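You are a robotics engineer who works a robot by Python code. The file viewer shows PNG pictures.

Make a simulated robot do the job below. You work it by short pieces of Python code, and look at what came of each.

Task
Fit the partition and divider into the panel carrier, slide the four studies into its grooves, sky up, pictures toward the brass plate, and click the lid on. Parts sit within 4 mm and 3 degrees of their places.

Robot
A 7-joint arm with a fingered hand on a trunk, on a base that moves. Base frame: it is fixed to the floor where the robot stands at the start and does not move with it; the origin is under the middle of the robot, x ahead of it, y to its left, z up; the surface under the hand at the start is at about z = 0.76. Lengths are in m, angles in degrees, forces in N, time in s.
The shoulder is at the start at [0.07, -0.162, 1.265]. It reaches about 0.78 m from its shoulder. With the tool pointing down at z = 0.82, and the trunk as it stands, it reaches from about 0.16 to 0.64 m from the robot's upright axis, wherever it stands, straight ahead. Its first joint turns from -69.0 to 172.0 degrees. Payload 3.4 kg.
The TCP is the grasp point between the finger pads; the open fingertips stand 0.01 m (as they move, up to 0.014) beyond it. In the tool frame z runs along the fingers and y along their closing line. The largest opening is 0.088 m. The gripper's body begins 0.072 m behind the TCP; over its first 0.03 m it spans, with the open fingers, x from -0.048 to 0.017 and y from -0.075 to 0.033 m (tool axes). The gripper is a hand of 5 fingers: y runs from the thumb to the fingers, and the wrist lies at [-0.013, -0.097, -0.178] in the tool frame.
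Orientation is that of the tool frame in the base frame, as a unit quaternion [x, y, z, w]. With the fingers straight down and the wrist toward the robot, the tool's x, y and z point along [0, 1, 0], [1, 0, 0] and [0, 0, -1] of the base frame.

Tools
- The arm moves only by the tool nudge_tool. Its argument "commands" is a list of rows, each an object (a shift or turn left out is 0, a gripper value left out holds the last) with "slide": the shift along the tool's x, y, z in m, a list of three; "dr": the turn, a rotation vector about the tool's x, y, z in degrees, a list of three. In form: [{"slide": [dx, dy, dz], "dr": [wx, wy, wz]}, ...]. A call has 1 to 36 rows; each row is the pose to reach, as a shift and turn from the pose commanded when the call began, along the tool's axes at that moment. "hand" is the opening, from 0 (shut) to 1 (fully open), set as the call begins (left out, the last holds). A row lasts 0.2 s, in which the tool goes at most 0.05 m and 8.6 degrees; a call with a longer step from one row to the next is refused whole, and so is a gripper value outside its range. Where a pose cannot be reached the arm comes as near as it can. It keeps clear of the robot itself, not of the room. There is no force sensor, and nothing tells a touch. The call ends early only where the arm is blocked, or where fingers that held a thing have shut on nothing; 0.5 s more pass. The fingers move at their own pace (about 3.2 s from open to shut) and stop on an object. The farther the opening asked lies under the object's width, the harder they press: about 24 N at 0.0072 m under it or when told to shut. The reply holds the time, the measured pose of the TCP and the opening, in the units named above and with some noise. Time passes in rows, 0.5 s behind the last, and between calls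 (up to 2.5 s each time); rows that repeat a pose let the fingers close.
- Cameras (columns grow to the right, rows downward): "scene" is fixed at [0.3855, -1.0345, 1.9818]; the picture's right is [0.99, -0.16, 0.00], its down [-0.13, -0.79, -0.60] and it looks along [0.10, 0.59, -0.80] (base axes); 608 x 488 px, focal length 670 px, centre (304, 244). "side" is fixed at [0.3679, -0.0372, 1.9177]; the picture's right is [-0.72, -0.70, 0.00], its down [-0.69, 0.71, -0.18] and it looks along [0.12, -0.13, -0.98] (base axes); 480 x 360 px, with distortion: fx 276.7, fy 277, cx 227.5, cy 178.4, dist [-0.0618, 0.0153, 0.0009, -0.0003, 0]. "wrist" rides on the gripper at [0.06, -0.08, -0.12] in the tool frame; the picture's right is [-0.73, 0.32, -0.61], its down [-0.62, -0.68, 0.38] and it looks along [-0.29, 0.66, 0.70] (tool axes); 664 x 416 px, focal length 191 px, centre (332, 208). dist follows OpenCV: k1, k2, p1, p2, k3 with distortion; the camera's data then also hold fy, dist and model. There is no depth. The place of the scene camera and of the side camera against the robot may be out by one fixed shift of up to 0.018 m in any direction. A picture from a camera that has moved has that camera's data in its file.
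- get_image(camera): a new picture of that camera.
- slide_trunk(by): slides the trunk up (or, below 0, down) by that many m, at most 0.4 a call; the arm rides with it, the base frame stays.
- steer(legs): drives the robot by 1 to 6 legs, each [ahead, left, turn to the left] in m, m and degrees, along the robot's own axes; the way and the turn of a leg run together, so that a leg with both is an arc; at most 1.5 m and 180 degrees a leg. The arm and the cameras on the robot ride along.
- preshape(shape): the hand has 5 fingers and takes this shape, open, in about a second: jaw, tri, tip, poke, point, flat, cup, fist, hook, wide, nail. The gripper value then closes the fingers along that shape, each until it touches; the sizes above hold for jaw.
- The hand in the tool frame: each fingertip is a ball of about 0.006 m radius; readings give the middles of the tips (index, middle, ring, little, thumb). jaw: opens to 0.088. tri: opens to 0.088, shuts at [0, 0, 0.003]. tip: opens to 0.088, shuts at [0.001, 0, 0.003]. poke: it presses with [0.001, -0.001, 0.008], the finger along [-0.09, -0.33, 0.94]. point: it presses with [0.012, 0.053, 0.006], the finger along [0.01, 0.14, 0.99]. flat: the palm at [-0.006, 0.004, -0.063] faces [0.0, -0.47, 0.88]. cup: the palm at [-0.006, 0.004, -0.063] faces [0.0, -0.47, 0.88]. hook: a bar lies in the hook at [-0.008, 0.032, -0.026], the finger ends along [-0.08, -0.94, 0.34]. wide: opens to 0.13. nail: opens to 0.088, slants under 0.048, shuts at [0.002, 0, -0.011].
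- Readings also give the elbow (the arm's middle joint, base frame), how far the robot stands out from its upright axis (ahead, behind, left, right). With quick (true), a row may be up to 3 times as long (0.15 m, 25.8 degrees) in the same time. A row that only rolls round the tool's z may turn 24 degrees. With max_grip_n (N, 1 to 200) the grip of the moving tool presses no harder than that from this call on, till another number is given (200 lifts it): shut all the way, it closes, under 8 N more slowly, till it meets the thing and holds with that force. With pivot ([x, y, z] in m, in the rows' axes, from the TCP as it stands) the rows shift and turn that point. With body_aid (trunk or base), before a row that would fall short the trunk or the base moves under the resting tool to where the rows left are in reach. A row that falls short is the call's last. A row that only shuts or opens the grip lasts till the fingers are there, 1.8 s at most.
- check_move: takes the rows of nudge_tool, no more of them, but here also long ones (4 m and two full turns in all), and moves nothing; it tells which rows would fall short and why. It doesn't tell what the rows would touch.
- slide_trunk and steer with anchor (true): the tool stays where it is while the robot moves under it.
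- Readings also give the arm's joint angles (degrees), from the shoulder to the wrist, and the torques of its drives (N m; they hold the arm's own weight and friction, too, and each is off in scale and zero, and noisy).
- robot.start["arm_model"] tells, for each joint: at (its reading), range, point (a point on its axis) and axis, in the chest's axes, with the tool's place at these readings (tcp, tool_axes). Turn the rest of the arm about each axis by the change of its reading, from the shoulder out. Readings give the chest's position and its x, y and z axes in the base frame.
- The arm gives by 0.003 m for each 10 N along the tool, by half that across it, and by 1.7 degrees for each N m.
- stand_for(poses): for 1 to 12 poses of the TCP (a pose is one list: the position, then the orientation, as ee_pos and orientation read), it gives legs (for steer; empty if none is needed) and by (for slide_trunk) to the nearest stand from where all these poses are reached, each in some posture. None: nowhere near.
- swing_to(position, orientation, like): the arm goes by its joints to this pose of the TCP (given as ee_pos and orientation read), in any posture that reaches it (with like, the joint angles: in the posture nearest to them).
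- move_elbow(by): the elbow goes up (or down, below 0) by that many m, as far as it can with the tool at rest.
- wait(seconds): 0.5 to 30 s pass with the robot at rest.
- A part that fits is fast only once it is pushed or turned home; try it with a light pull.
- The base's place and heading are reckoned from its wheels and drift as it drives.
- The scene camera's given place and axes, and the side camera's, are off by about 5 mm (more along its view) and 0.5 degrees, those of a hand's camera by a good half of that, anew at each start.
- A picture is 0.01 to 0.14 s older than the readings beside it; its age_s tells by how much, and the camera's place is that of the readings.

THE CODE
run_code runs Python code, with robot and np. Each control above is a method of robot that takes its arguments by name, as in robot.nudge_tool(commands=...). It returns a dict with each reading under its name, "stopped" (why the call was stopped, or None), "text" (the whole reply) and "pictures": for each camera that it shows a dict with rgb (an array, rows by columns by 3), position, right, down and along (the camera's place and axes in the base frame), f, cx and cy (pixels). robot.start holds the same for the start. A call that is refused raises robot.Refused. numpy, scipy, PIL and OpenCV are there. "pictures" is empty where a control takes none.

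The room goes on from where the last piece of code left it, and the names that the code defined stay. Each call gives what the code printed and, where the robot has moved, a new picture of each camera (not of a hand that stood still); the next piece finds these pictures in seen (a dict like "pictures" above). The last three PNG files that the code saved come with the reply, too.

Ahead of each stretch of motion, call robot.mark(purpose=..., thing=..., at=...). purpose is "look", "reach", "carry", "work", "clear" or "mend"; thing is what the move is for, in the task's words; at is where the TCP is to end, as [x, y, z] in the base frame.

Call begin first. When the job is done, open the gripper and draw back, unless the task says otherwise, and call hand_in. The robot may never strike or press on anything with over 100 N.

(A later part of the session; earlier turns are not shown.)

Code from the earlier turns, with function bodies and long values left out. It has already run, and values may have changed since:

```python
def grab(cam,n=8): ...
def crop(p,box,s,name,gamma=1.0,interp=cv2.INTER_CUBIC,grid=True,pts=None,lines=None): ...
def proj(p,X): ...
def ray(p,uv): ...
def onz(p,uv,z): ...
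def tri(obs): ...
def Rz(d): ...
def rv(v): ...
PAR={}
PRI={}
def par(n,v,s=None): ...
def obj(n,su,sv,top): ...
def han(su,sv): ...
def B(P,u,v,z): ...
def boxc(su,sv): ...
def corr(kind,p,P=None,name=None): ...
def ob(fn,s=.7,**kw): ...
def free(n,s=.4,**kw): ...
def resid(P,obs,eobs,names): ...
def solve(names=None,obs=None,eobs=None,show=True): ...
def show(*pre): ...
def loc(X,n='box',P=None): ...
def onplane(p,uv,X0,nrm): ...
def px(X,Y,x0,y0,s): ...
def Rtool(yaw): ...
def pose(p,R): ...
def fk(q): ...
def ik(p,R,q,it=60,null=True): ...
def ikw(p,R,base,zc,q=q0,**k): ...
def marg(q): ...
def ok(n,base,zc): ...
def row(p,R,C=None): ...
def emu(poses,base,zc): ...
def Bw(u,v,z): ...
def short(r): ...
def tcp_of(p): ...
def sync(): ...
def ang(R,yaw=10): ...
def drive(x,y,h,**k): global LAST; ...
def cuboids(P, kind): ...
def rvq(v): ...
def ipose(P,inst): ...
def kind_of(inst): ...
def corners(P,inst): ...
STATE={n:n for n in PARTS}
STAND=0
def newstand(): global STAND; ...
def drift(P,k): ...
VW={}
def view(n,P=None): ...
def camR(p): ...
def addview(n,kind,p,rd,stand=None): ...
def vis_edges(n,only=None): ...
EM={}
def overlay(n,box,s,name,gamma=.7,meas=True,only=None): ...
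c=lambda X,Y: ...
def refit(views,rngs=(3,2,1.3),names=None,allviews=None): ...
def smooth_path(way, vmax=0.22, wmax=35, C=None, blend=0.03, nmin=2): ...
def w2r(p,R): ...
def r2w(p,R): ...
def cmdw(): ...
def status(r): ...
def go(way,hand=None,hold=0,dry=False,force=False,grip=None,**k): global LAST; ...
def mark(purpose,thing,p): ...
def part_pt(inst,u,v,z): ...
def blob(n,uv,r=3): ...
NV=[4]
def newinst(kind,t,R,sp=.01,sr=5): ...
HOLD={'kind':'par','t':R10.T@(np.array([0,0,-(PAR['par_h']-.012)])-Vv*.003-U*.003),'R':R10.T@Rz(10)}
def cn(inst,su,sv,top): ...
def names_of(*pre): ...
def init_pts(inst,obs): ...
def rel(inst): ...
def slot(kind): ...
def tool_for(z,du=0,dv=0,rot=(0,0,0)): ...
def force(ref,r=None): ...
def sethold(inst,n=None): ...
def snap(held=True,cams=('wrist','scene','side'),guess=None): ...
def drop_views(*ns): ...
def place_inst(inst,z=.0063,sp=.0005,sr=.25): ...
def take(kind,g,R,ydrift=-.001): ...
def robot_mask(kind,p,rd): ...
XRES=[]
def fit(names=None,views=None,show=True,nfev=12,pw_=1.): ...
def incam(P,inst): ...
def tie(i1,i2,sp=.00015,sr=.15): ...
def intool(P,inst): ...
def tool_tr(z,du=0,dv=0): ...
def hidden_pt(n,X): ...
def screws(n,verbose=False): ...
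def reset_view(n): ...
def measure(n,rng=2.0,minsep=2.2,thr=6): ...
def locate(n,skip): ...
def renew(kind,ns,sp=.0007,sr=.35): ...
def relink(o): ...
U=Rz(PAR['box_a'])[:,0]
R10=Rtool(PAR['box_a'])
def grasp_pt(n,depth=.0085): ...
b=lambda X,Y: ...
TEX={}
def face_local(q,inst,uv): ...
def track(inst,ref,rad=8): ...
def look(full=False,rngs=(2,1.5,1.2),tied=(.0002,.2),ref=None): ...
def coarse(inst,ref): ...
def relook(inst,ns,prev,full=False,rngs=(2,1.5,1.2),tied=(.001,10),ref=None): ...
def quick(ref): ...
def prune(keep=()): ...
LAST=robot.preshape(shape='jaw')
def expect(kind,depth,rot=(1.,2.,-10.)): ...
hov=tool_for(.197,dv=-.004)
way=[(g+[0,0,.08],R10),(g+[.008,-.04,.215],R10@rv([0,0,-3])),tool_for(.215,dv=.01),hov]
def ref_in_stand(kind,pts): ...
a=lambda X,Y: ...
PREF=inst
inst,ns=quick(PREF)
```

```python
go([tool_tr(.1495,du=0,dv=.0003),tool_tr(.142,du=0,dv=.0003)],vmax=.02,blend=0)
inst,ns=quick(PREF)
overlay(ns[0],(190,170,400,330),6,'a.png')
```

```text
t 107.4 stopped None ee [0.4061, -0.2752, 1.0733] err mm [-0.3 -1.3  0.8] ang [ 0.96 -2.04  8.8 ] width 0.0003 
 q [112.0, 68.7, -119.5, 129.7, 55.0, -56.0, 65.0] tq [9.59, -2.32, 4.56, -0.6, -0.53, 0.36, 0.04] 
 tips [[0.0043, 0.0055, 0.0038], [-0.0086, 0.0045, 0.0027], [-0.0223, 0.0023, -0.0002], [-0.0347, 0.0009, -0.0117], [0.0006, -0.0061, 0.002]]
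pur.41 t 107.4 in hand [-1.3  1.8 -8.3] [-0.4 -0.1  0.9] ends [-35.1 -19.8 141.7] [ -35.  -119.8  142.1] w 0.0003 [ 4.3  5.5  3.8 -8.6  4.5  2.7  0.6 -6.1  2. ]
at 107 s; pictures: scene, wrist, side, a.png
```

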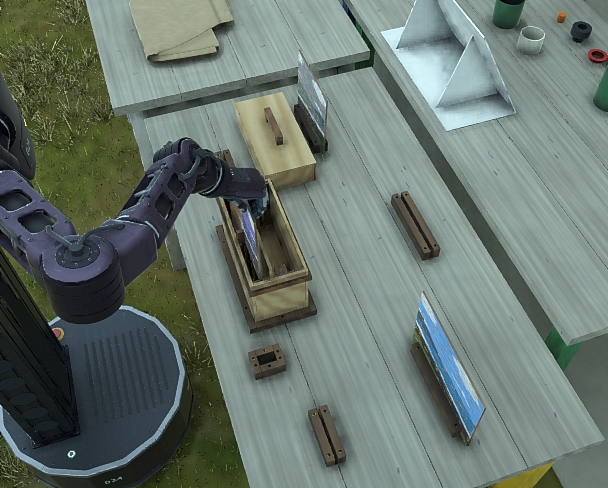

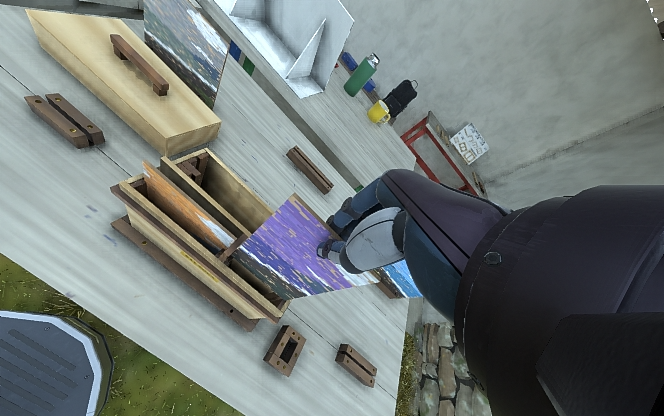

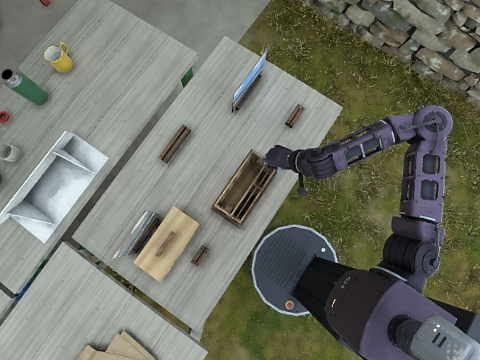

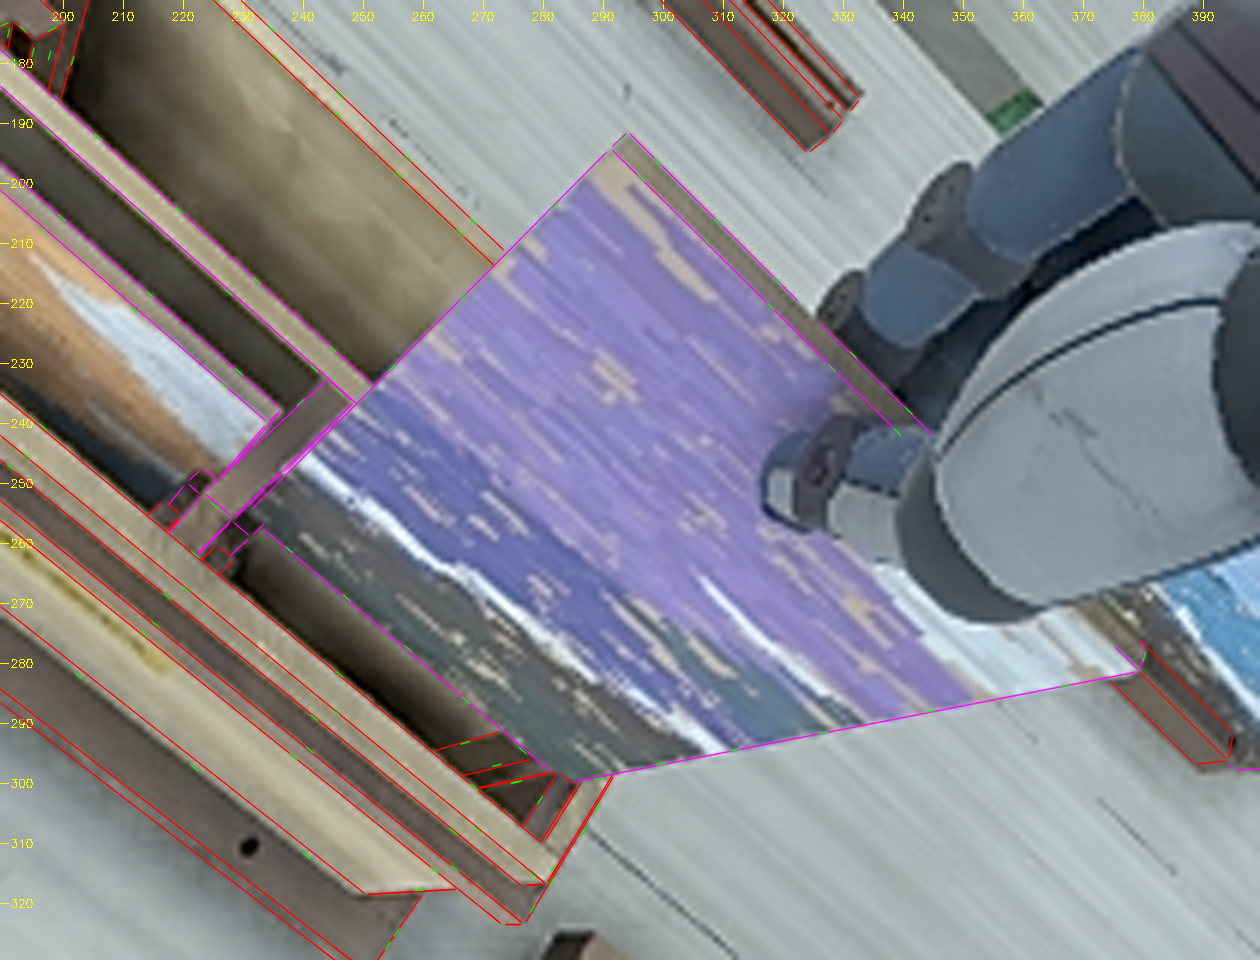

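```python
go([tool_for(.125,dv=.0002),tool_for(.007,dv=.0002)],vmax=.06,wmax=5,blend=0)
inst,ns=look(tied=(.001,.5))
overlay(ns[0],(150,120,420,400),4,'a.png');crop(VW[ns[1]]['p'],(220,200,310,300),9,'b.png',.6)
```

```text
t 110.6 stopped None ee [0.4069, -0.274, 0.941] err mm [-0.7  0.4  3.4] ang [ 1.33 -2.48  8.8 ] width 0.0003 
 q [90.0, 63.0, -124.1, 121.0, 24.8, -45.1, 83.5] tq [7.43, 0.36, 2.67, 0.74, 0.06, 0.0, 0.04] 
 tips [[0.0043, 0.0055, 0.0038], [-0.0097, 0.004, 0.0021], [-0.0223, 0.0023, -0.0002], [-0.0355, 0.0018, -0.0114], [0.0006, -0.0061, 0.002]]
   in tool [-0.4 -0.2  1. ] slip mm [ 0.07 -0.16  0.11] deg [-0.01  0.14  0.28]
pur.42 in box: bottom mid mm [-33.2 -69.1   9.9] rot [ 0.18 -0.59  0.38] sig [0.82 0.97 0.51 0.36 0.32 0.29]
   bottom ends [-33.6 -19.1  10. ] [ -32.9 -119.1    9.7]  top ends [-35.4 -19.7 192. ] [ -34.8 -119.7  191.7]
   hold t [ -2.5  -4.8 166.9] rot [-1.08  1.33 -7.87]
   slot [-34.3 -70. ]
at 111 s; pictures: scene, wrist, side, a.png, b.png
```

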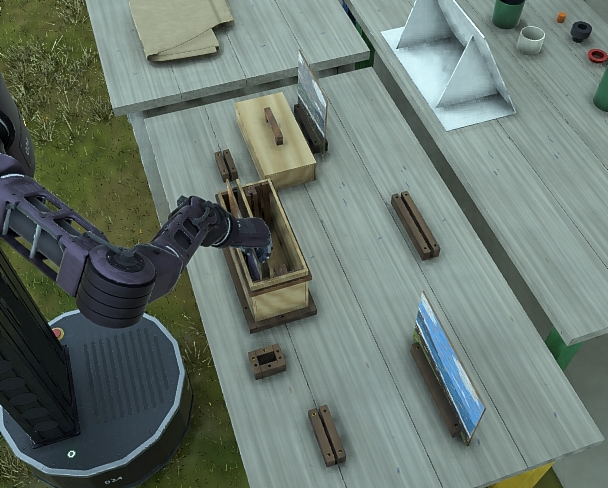

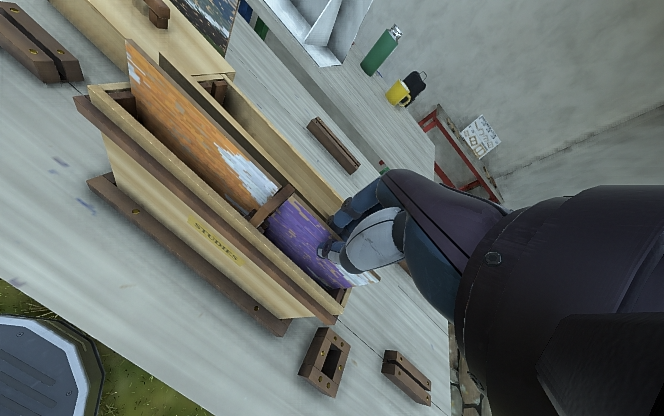

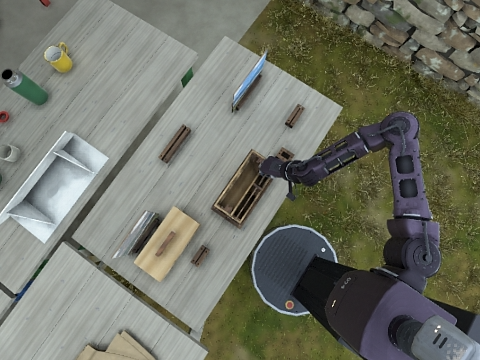

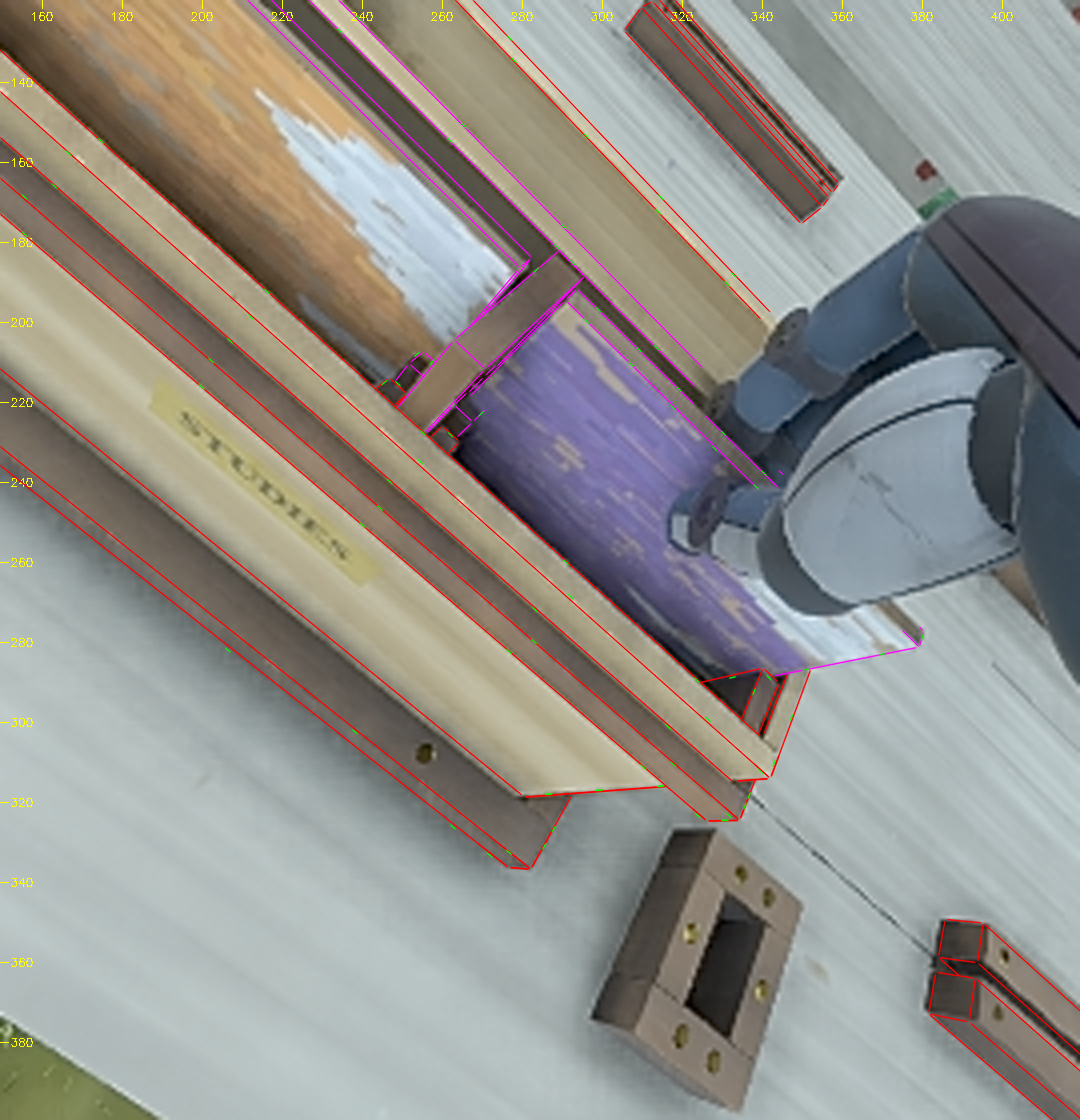

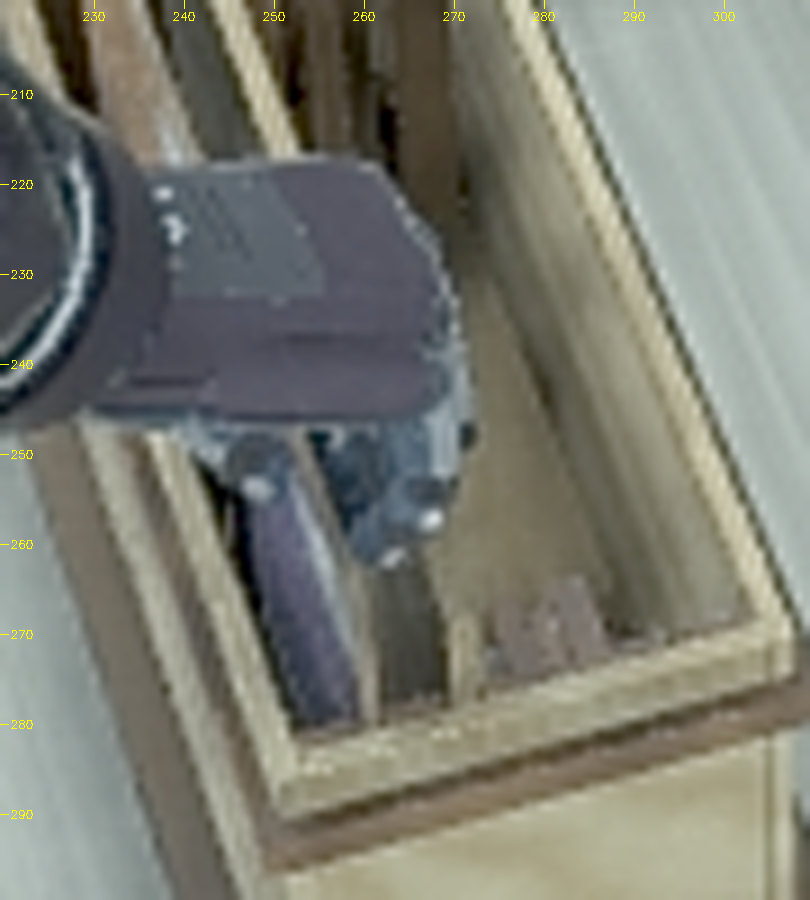

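```python
p0,Rr=cmdw()
mark('clear','purple study',p0+[0,0,.055])
go([(p0+[0,0,.004]-U*.002,Rr)],hand=.15,vmax=.012);HOLD.clear()
go([(p0+[0,0,.055]-U*.003,Rr)],vmax=.12)
place_inst(newinst('pur',*ipose(PAR,inst)),.0065,.001,.35);prune()
_,ns=snap(False);locate(ns[0],STATE['pur'])
nw=[renew(k,ns) for k in ('par','div','ora')]+[STATE['pur']]
refit(ns,(2,1.3),names_of(*nw,ns[0]),ns)
for i in nw: rel(i)
overlay(ns[0],(80,30,420,380),4,'a.png')
```

```text
t 112.1 stopped None ee [0.4039, -0.2742, 0.9419] err mm [-1.7  0.5  0.3] ang [ 1.12 -2.05  8.64] width 0.0157 
 q [90.6, 63.2, -124.2, 121.6, 25.9, -45.7, 82.9] tq [11.58, 0.66, 4.3, -0.79, -0.73, -0.05, -0.04] 
 tips [[0.0053, 0.0125, 0.0028], [-0.0099, 0.0117, 0.0028], [-0.0233, 0.0146, 0.0003], [-0.036, 0.0152, -0.01], [-0.0004, -0.0139, 0.0022]]
t 113.6 stopped None ee [0.4046, -0.2751, 0.9938] err mm [-0.  -0.2  1.2] ang [ 1.14 -1.89  8.64] width 0.0157 
 q [99.0, 66.4, -122.9, 126.5, 37.2, -49.5, 75.1] tq [10.36, -0.99, 4.34, 0.22, -0.38, 0.11, 0.02] 
 tips [[0.0053, 0.0125, 0.0028], [-0.0093, 0.0134, 0.0029], [-0.0232, 0.0139, 0.0003], [-0.036, 0.0152, -0.01], [-0.0004, -0.0139, 0.0022]]
it 1 n 361 med 0.43 out 0.017
it 1 n 360 med 0.42 out 0.011
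par.43 in box: bottom mid mm [-13.8   0.6   5.3] rot [ 0.03 -0.11  0.02] sig [0.56 0.42 0.42 0.1  0.2  0.09]
   bottom ends [-13.9 120.4   5.4] [ -13.8 -119.2    5.3]  top ends [-14.2 120.4 178. ] [ -14.1 -119.3  177.9]
div.43 in box: bottom mid mm [-34.2 -14.7   8.1] rot [-0.02 -0.04 -0.32] sig [0.54 0.32 0.61 0.09 0.24 0.32]
   bottom ends [-17.4 -14.8   8.1] [-51.  -14.6   8.1]  top ends [-17.5 -14.8 178.6] [-51.1 -14.6 178.5]
ora.43 in box: bottom mid mm [-34.4  53.9   5.5] rot [ 0.03 -0.19  0.19] sig [0.57 0.5  0.55 0.1  0.2  0.12]
   bottom ends [-34.6 118.7   5.5] [-34.2 -10.8   5.4]  top ends [-35.2 118.6 187.6] [-34.8 -10.9 187.5]
pur.43 in box: bottom mid mm [-34.3 -69.7   5.5] rot [-0.02 -0.17  0.05] sig [0.76 0.59 0.77 0.1  0.25 0.27]
   bottom ends [-34.4 -19.6   5.4] [ -34.3 -119.7    5.5]  top ends [-34.9 -19.6 187.5] [ -34.8 -119.6  187.5]
at 114 s; pictures: scene, wrist, side, a.png
```

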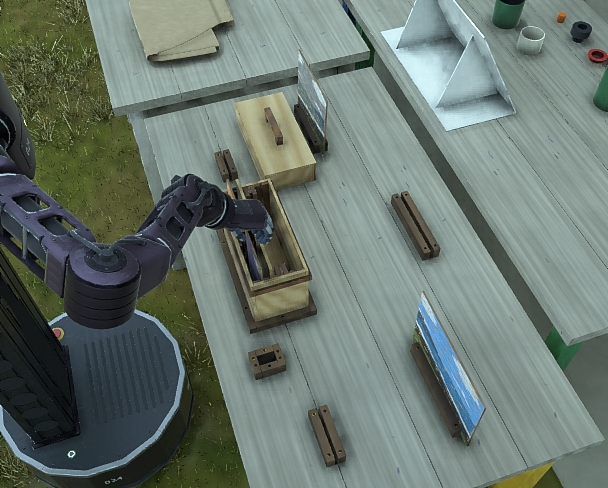

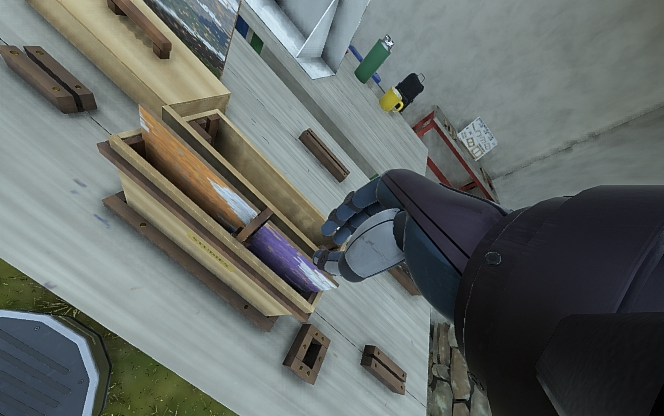

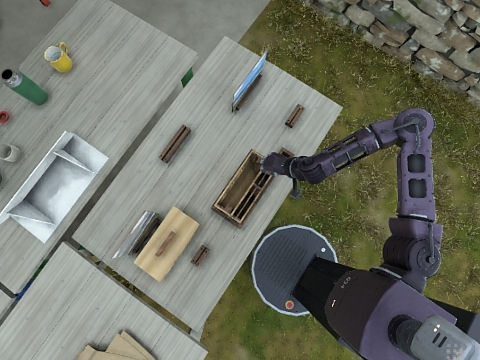

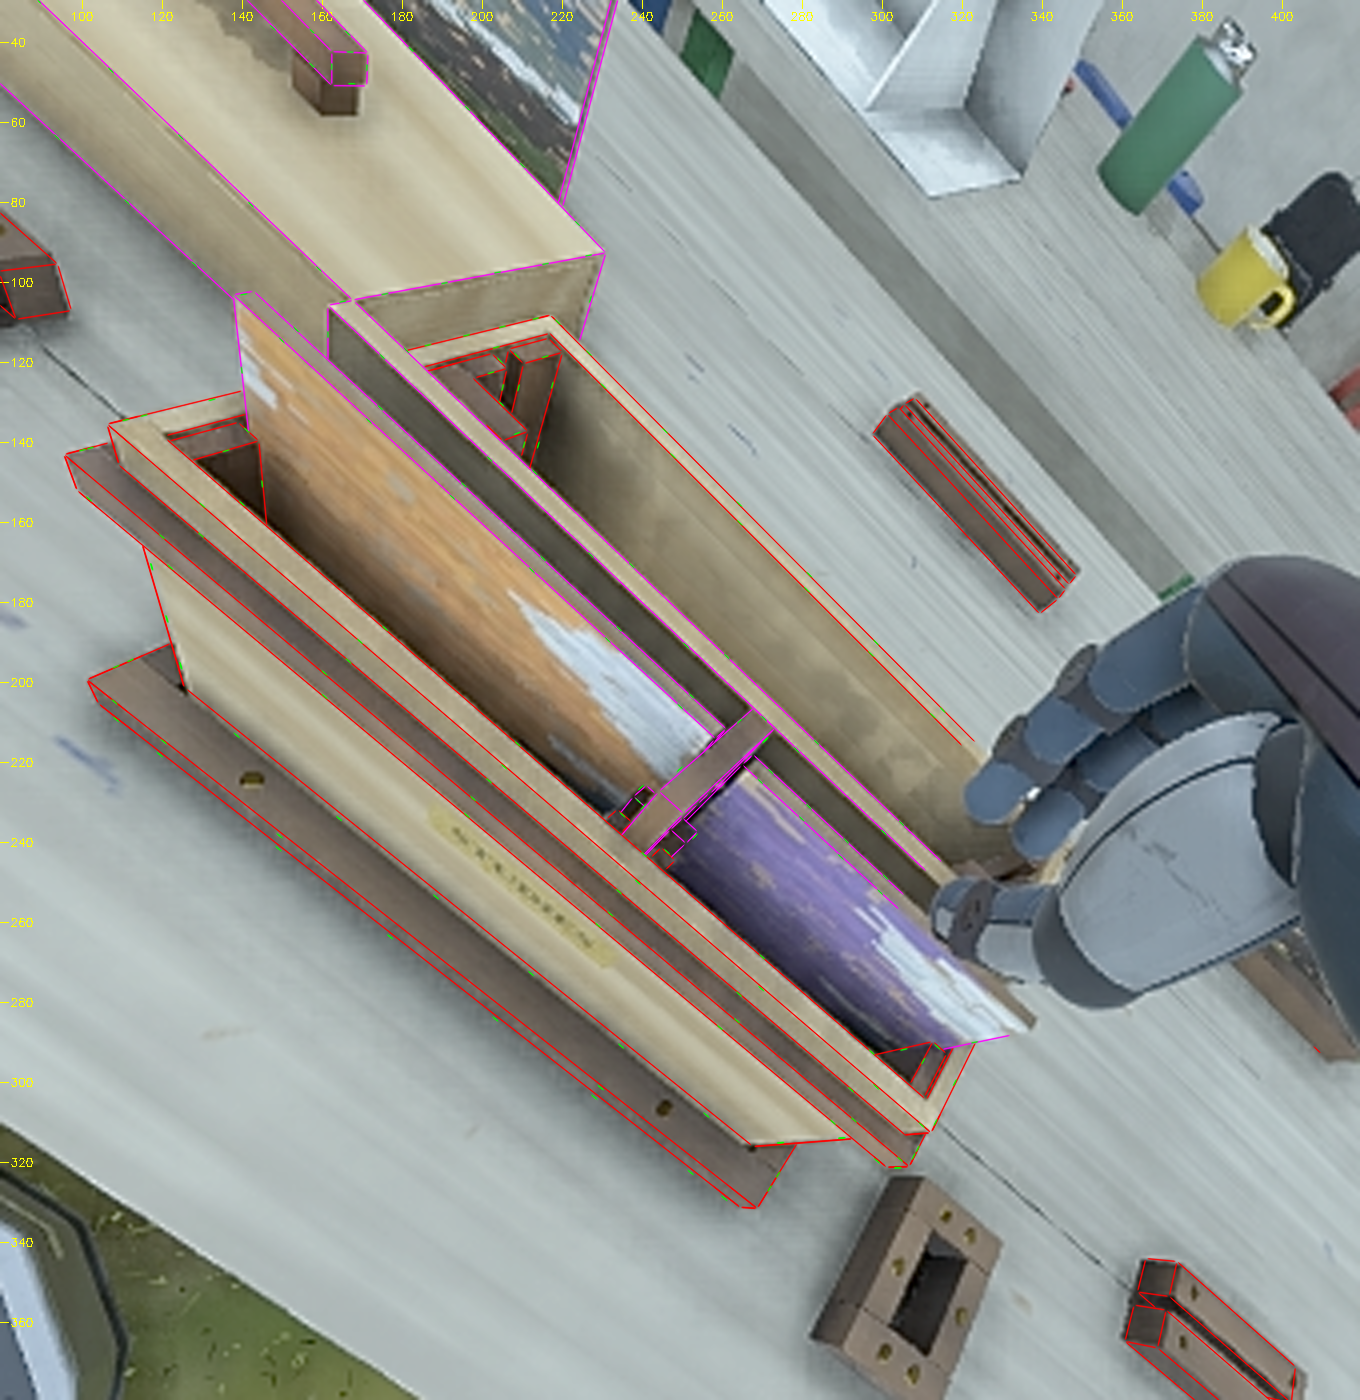

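```python
qt=view('tool')
for nm,uv,xs in (('thumb IP disc face',(325,248),(.007,.010)),('thumb MCP',(350,260),(.005,.012)),('index DIP face',(329,222),(.011,)),('index PIP face',(346,203),(.013,))):
    print(nm,[np.round(onplane(qt,uv,np.array([x,0,0]),np.array([1,0,0]))*1e3,1) for x in xs])
R19=Rtool(PAR['box_a']+9)@rv([-2,0,0]);print(ang(R19))
gg=grasp_pt('grey',.012);gb=grasp_pt('blue',.012);gl=part_pt('lid',0,0,PAR['han_h']-.006);pn=cmdw()
T2={'grey':[(gg+[0,0,.05],R10),(gg,R10),(gg+[0,0,.21],R10)],'b3':[(Bw(.008,0,1.135),R19),(Bw(.008,0,.937),R19)],'blue':[(gb+[0,0,.05],R10),(gb,R10),(gb+[0,0,.1],R10)],'b4':[(Bw(.034,0,1.135),R19),(Bw(.034,0,.937),R19)],'lid':[(gl+[0,0,.05],R10),(gl,R10),(gl+[0,0,.215],R10)],'bl':[(Bw(0,0,1.06),R10),(Bw(0,0,.975),R10)]}
def ok2(n,base,zc):
    m=99
    for p,R in T2[n]:
        q,e=ikw(p,R,base,zc,q=[80,40,-100,100,50,-55,60],it=40)
        if e>.002: return -1
        m=min(m,marg(q))
    return m
res=[]
for hd in (10,20,30):
 for bx in (-.08,-.04,0,.04,.08):
  for by in (-.3,-.25,-.2,-.15,-.1,-.05,0,.05):
    o={n:ok2(n,(bx,by,hd),1.264) for n in T2};res.append(((hd,bx,by),o))
for keys in (('grey','b3','b4','lid','bl'),('blue','b4'),('blue',),('blue','grey')):
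    print(keys)
    for b_,o in sorted(res,key=lambda r:-min(r[1][k] for k in keys))[:6]: print('  ',b_,{k:round(v) for k,v in o.items()})
```

```text
thumb IP disc face [array([  7. , -12.8, -10.2]), array([ 10. , -16.5, -16.2])]
thumb MCP [array([  5. , -28.5, -41.3]), array([ 12., -35., -51.])]
index DIP face [array([11. , 11.5, -6.6])]
index PIP face [array([ 13. ,  21.7, -25.7])]
[ 0.1563 -1.9959  8.9516]
('grey', 'b3', 'b4', 'lid', 'bl')
   (10, -0.04, 0.05) {'grey': 15, 'b3': 19, 'blue': -1, 'b4': 19, 'lid': 14, 'bl': 18}
   (20, -0.08, 0.05) {'grey': 15, 'b3': 24, 'blue': -1, 'b4': 21, 'lid': 13, 'bl': 24}
   (20, -0.04, 0.05) {'grey': 14, 'b3': 19, 'blue': -1, 'b4': 24, 'lid': 11, 'bl': 15}
   (30, -0.08, 0) {'grey': 13, 'b3': 20, 'blue': -1, 'b4': 25, 'lid': 11, 'bl': 16}
   (30, -0.08, 0.05) {'grey': 14, 'b3': 27, 'blue': -1, 'b4': 29, 'lid': 10, 'bl': 22}
   (20, -0.04, 0) {'grey': 13, 'b3': 14, 'blue': -1, 'b4': 18, 'lid': 12, 'bl': 10}
('blue', 'b4')
   (20, 0, -0.25) {'grey': -1, 'b3': 2, 'blue': 11, 'b4': 6, 'lid': -1, 'bl': 0}
   (20, 0, -0.3) {'grey': -1, 'b3': 2, 'blue': 31, 'b4': 5, 'lid': -1, 'bl': 2}
   (10, 0.04, -0.2) {'grey': -1, 'b3': -1, 'blue': 22, 'b4': 4, 'lid': -1, 'bl': -1}
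   (10, 0.04, -0.3) {'grey': -1, 'b3': 1, 'blue': 30, 'b4': 4, 'lid': -1, 'bl': 3}
   (10, 0.04, -0.25) {'grey': -1, 'b3': -1, 'blue': 31, 'b4': 3, 'lid': -1, 'bl': 0}
   (30, 0, -0.3) {'grey': -1, 'b3': -1, 'blue': 34, 'b4': 2, 'lid': -1, 'bl': -1}
('blue',)
   (30, 0.08, -0.2) {'grey': -1, 'b3': -1, 'blue': 42, 'b4': -1, 'lid': 5, 'bl': -1}
   (30, 0.08, -0.25) {'grey': -1, 'b3': -1, 'blue': 41, 'b4': -1, 'lid': -1, 'bl': -1}
   (30, 0.04, -0.25) {'grey': -1, 'b3': -1, 'blue': 37, 'b4': -1, 'lid': -1, 'bl': -1}
   (30, 0.08, -0.3) {'grey': -1, 'b3': -1, 'blue': 37, 'b4': -1, 'lid': -1, 'bl': -1}
   (30, 0.04, -0.2) {'grey': -1, 'b3': -1, 'blue': 37, 'b4': -1, 'lid': 8, 'bl': -1}
   (30, 0.04, -0.3) {'grey': -1, 'b3': -1, 'blue': 36, 'b4': -1, 'lid': -1, 'bl': -1}
('blue', 'grey')
   (30, 0.08, -0.1) {'grey': 10, 'b3': -1, 'blue': 10, 'b4': -1, 'lid': 2, 'bl': -1}
   (30, 0.08, -0.15) {'grey': 8, 'b3': -1, 'blue': 34, 'b4': -1, 'lid': 4, 'bl': -1}
   (10, -0.08, -0.3) {'grey': -1, 'b3': 14, 'blue': -1, 'b4': 17, 'lid': -1, 'bl': 11}
   (10, -0.08, -0.25) {'grey': -1, 'b3': 15, 'blue': -1, 'b4': 16, 'lid': -1, 'bl': 11}
   (10, -0.08, -0.2) {'grey': -1, 'b3': 15, 'blue': -1, 'b4': 16, 'lid': -1, 'bl': 11}
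   (10, -0.08, -0.15) {'grey': -1, 'b3': 14, 'blue': -1, 'b4': 16, 'lid': -1, 'bl': 12}
at 114 s; pictures: none, as the robot has not moved
```

```python
seq=T2['grey']+T2['b3']
for b_ in ((-.04,.04,10.3),(-.03,.04,10.3),(-.04,.02,15)): print(b_,short(emu(seq,b_,1.264)))
assert short(emu(seq,(-.04,.02,15),1.264))=='ok'
mark('reach','grey study',gg)
drive(-.04,.02,15);newstand()
_,ns=snap(False)
def relocate(n):
    for rg in (4,3,2,1.3):
        measure(n,rg);EM[n]=[r for r in EM[n] if not (HOLD and r[0]==STATE[HOLD['kind']])];fit(names_of(n,f'st{STAND}'),[n],show=rg<2)
    screws(n);show(f'st{STAND}')
relocate(ns[0]);overlay(ns[0],(0,0,460,416),2,'a.png')
```

```text
(-0.04, 0.04, 10.3) ok
(-0.03, 0.04, 10.3) ok
(-0.04, 0.02, 15) ok
t: 115.8
ee_pos: [0.4537, -0.0587, 0.9925]
orientation: [0.546, 0.837, 0.018, 0.001]
width: 0.0157
shape: jaw
fingertips: [[0.0053, 0.0125, 0.0028], [-0.0093, 0.0134, 0.0029], [-0.0232, 0.0139, 0.0003], [-0.036, 0.0152, -0.01], [-0.0004, -0.0139, 0.0022]]
joint angles: [99.0, 66.5, -122.9, 126.5, 37.1, -49.4, 75.1]
joint torques: [10.16, -0.86, 4.33, 0.54, -0.41, 0.02, 0.04]
elbow: [0.2803, -0.3368, 1.271]
trunk travel left (down, up): [-0.75, 0.19]
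robot x, y, heading: [-0.0431, 0.0238, 15.1]
stands out: [0.502, 0.261, 0.261, 0.509]
chest position: [-0.0405, 0.0211, 1.2624]
chest axes: [[0.9651, 0.2621, -0.0003], [-0.262, 0.9651, 0.0024], [0.0009, -0.0022, 1.0]] 
cmd [ 0.4527 -0.0588  0.9928] [ 1.1801 -1.8346 13.7204] 0.0008208259549671304
it 1 n 215 med 0.67 out 0.047
st3_x=0.0014(0.0007) st3_y=0.0002(0.0011) st3_a=-0.6712(0.1179)
at 116 s; pictures: scene, wrist, side, a.png
```

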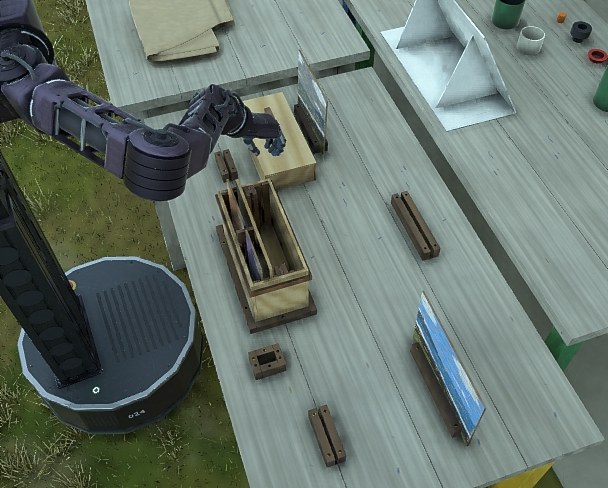

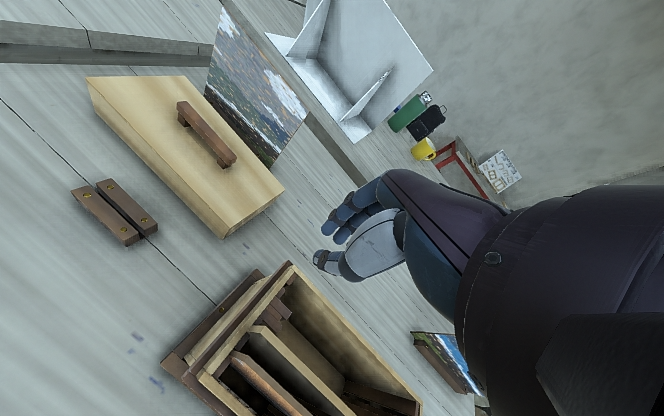

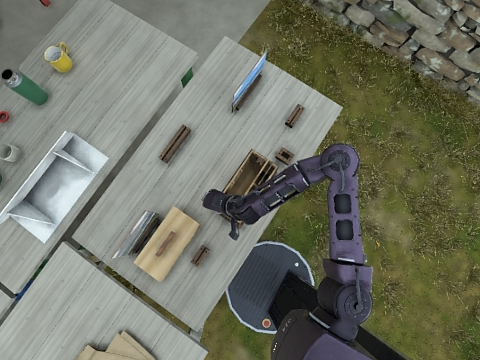

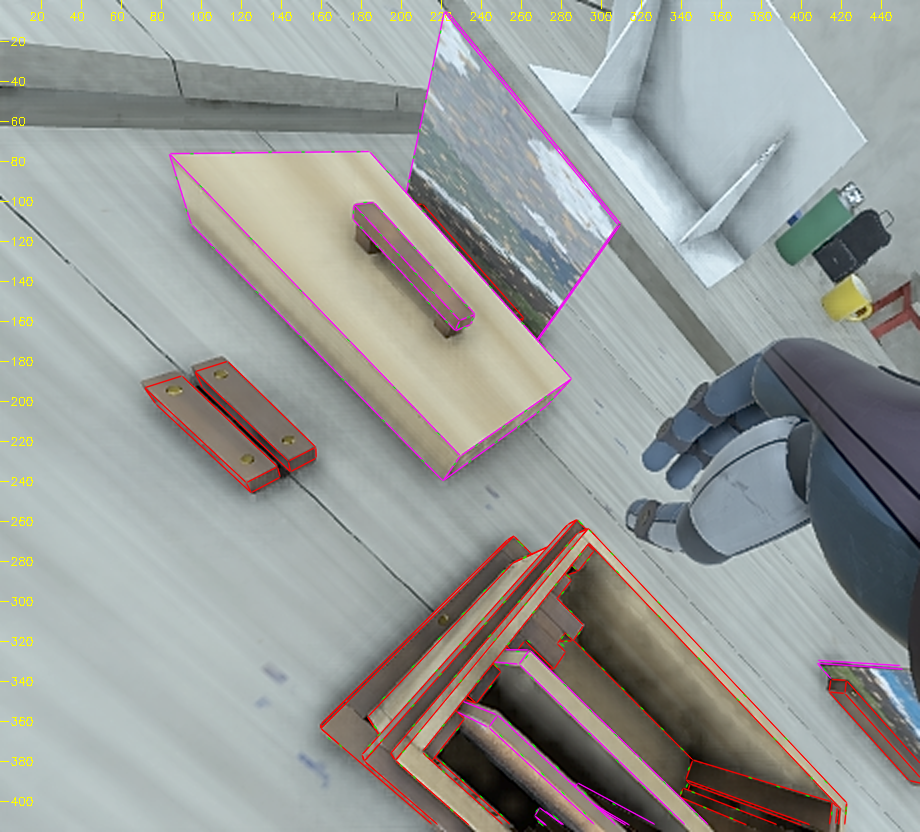

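```python
refit(ns,(1.5,1.2));show('st3','grey_','lid_','han','box','c_')
U=Rz(PAR['box_a'])[:,0];Vv=Rz(PAR['box_a'])[:,1];R10=Rtool(PAR['box_a'])
g=grasp_pt('grey',.012)+U*.0005+Vv*.001;print(g)
mark('reach','grey study',g)
go([(g+[-.012,-.02,.06],R10),(g+[0,0,.04],R10),(g,R10)],hand=.35,vmax=.16,blend=.015)
_,ns=snap(False);locate(ns[0],None);refit(ns,(1.5,1.2),names_of('grey',ns[0],'st3'))
print(grasp_pt('grey',.012)+U*.0005+Vv*.001-cmdw()[0])
overlay(ns[0],(180,130,440,340),5,'a.png')
```

```text
it 1 n 5015 med 0.35 out 0.003
it 1 n 5013 med 0.34 out 0.003
st3_x=0.0016(0.0009) st3_y=-0.0000(0.0013) st3_a=-0.6381(0.1426)
grey_x=0.5999(0.0008) grey_y=0.2106(0.0006) grey_a=10.0731(0.2566) grey_w=0.1997(0.0005) grey_h=0.1817(0.0009) grey_t=0.0039(0.0001) grey_rv=1.5656(0.1072)
lid_x=0.5004(0.0006) lid_y=0.1616(0.0005) lid_a=9.8730(0.0850) lid_t=0.1275(0.0002) lid_w=0.2656(0.0003) lid_h=0.0612(0.0002)
han_t=0.0143(0.0001) han_w=0.1076(0.0002) han_h=0.0929(0.0002) han_b=0.0139(0.0002)
box_x=0.4292(0.0003) box_y=-0.2043(0.0003) box_a=9.9381(0.0812) box_hu=0.0579(0.0001) box_hv=0.1269(0.0001) box_h=0.1484(0.0002)
c_tw=0.0059(0.0000) c_pw=0.0150(0.0000) c_ph=0.0179(0.0002) c_lw=0.0058(0.0000) c_l1=0.0141(0.0001) c_l2=0.0272(0.0001) c_pd=0.0058(0.0001) c_pz=0.0019(0.0001) c_g1=-0.0343(0.0001) c_g2=-0.0139(0.0001) c_g3=0.0084(0.0001) c_g4=0.0342(0.0001) c_w1=0.0059(0.0001) c_w2=0.0080(0.0002) c_mw=0.0116(0.0001) c_mv=0.0951(0.0001) c_md=0.0060(0.0002) c_rv=-0.0151(0.0001) c_rg=0.0099(0.0002) c_rw=0.0049(0.0001) c_rd=0.0050(0.0001) c_fl=0.0082(0.0004)
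[0.6026 0.2121 0.9306]
t 119.6 stopped None ee [0.6005, 0.2191, 0.9311] err mm [ 1.7 -0.2  0.5] ang [ 0.16 -0.01  0.46] width 0.0312 
 q [79.5, -0.6, -109.3, 42.0, 60.7, -48.6, 67.4] tq [18.25, 0.13, 2.54, -0.75, -0.47, 0.29, 0.05] 
 tips [[0.0055, 0.0216, 0.0034], [-0.0098, 0.0216, 0.0029], [-0.0226, 0.0226, 0.0004], [-0.0353, 0.0227, -0.0098], [-0.0005, -0.0217, 0.0026]]
it 1 n 5211 med 0.35 out 0.004
it 1 n 5207 med 0.35 out 0.003
[ 0.     -0.0001  0.0011]
at 120 s; pictures: scene, wrist, side, a.png
```

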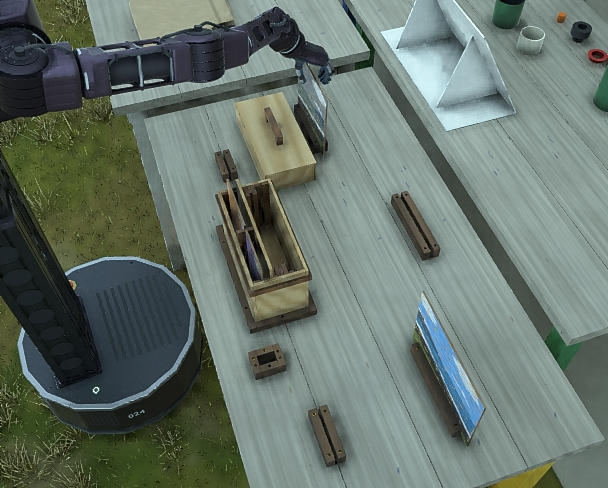

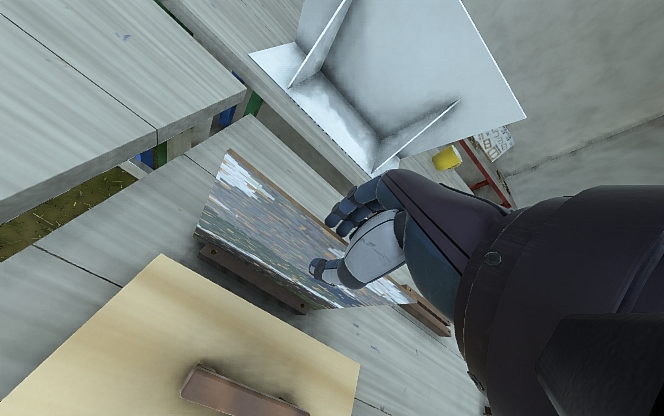

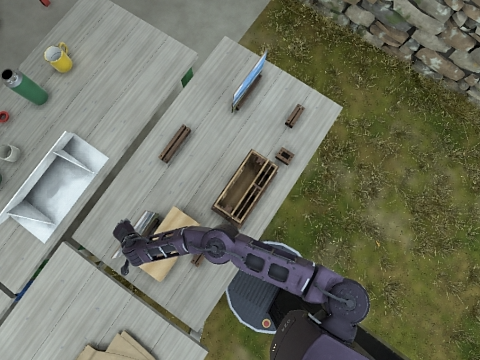

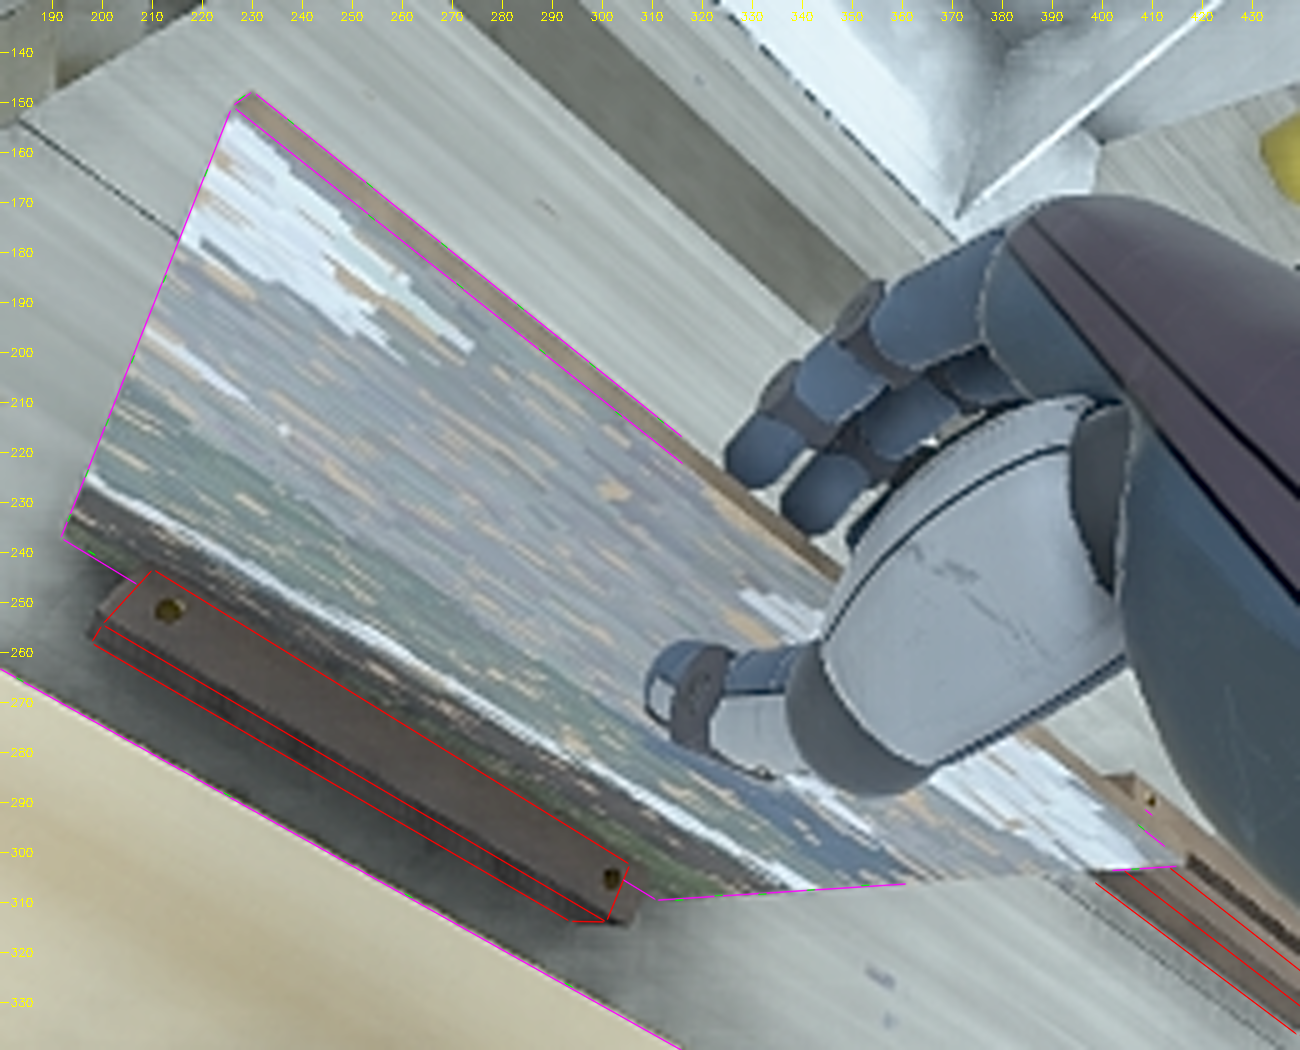

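```python
def ref_from_stand(kind,n):
    sv=NV[0];NV[0]=int(n[1:]);i=newinst(kind,*ipose(PAR,kind),1e-4,.01);NV[0]=sv;HOLD.clear();sethold(i);return i
GREF=ref_from_stand('grey',ns[0]);keep=dict(HOLD)
expect('grey',.013,(0,2,-8.7));hov=tool_for(.2,du=.004);pre=tool_for(.215,du=.04,dv=.08);HOLD.update(keep)
way=[(g+[0,0,.11],R10),(g+[-.005,-.06,.21],R10@rv([0,0,-2])),pre,hov]
go(way,dry=True)
go(None,hand=0,hold=1)
assert LAST['width']<.004
mark('carry','grey study',hov[0]-[0,0,.193])
go(way,vmax=.15,blend=.025)
inst,ns=look(tied=(.001,10),ref=GREF)
overlay(ns[0],(170,120,440,360),5,'a.png');overlay(ns[1],(215,140,305,290),8,'b.png',only=[inst],meas=False)
```

```text
hold t [ -1.1  -2.8 169.7] rot [-0.    1.58  0.16]
NOT MOVED 16 every row is in reach
t 121.9 stopped None ee [0.6002, 0.2193, 0.9309] err mm [1.4 0.  0.3] ang [ 0.16 -0.01  0.87] width 0.0 
 q [79.4, -0.6, -109.3, 42.1, 60.8, -48.5, 67.2] tq [19.65, 0.41, 2.77, -1.16, -0.36, 0.19, 0.08] 
 tips [[0.0044, 0.0008, 0.003], [-0.0117, 0.0015, 0.0018], [-0.0222, 0.001, 0.0], [-0.0358, 0.001, -0.0105], [-0.0003, -0.0099, 0.0025]]
t 127.5 stopped None ee [0.4464, -0.1957, 1.1317] err mm [1.5 0.1 0.8] ang [-0.01 -1.95  9.22] width 0.0 
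 q [116.7, 93.7, -105.6, 125.8, 75.7, -66.0, 31.0] tq [5.56, -3.77, 4.75, -0.49, -0.34, 0.6, 0.03] 
 tips [[0.0051, 0.0021, 0.0033], [-0.0081, 0.0007, 0.0032], [-0.0236, -0.0004, 0.0004], [-0.0352, 0.0004, -0.0112], [0.001, -0.0092, 0.0016]]
   coarse [ 3.6  7.8 -2.7] 16.3
   tracked 120
   in tool [-2.  -3.5 -0. ] slip mm [ 0.19 -3.35  0.18] deg [-0.71  3.26 -7.42]
grey.46 in box: bottom mid mm [  6.   -4.6 200.1] rot [-1.02  2.8   1.51] sig [0.11 0.16 0.25 0.07 0.06 0.05]
   bottom ends [  3.3  95.2 198.4] [   8.7 -104.4  201.9]  top ends [ 12.2  98.6 381. ] [  17.6 -101.1  384.4]
   hold t [ -3.2 -15.8 169.3] rot [-0.78  4.87 -7.17]
   slot [8.4 0. ]
at 127 s; pictures: scene, wrist, side, a.png, b.png
```

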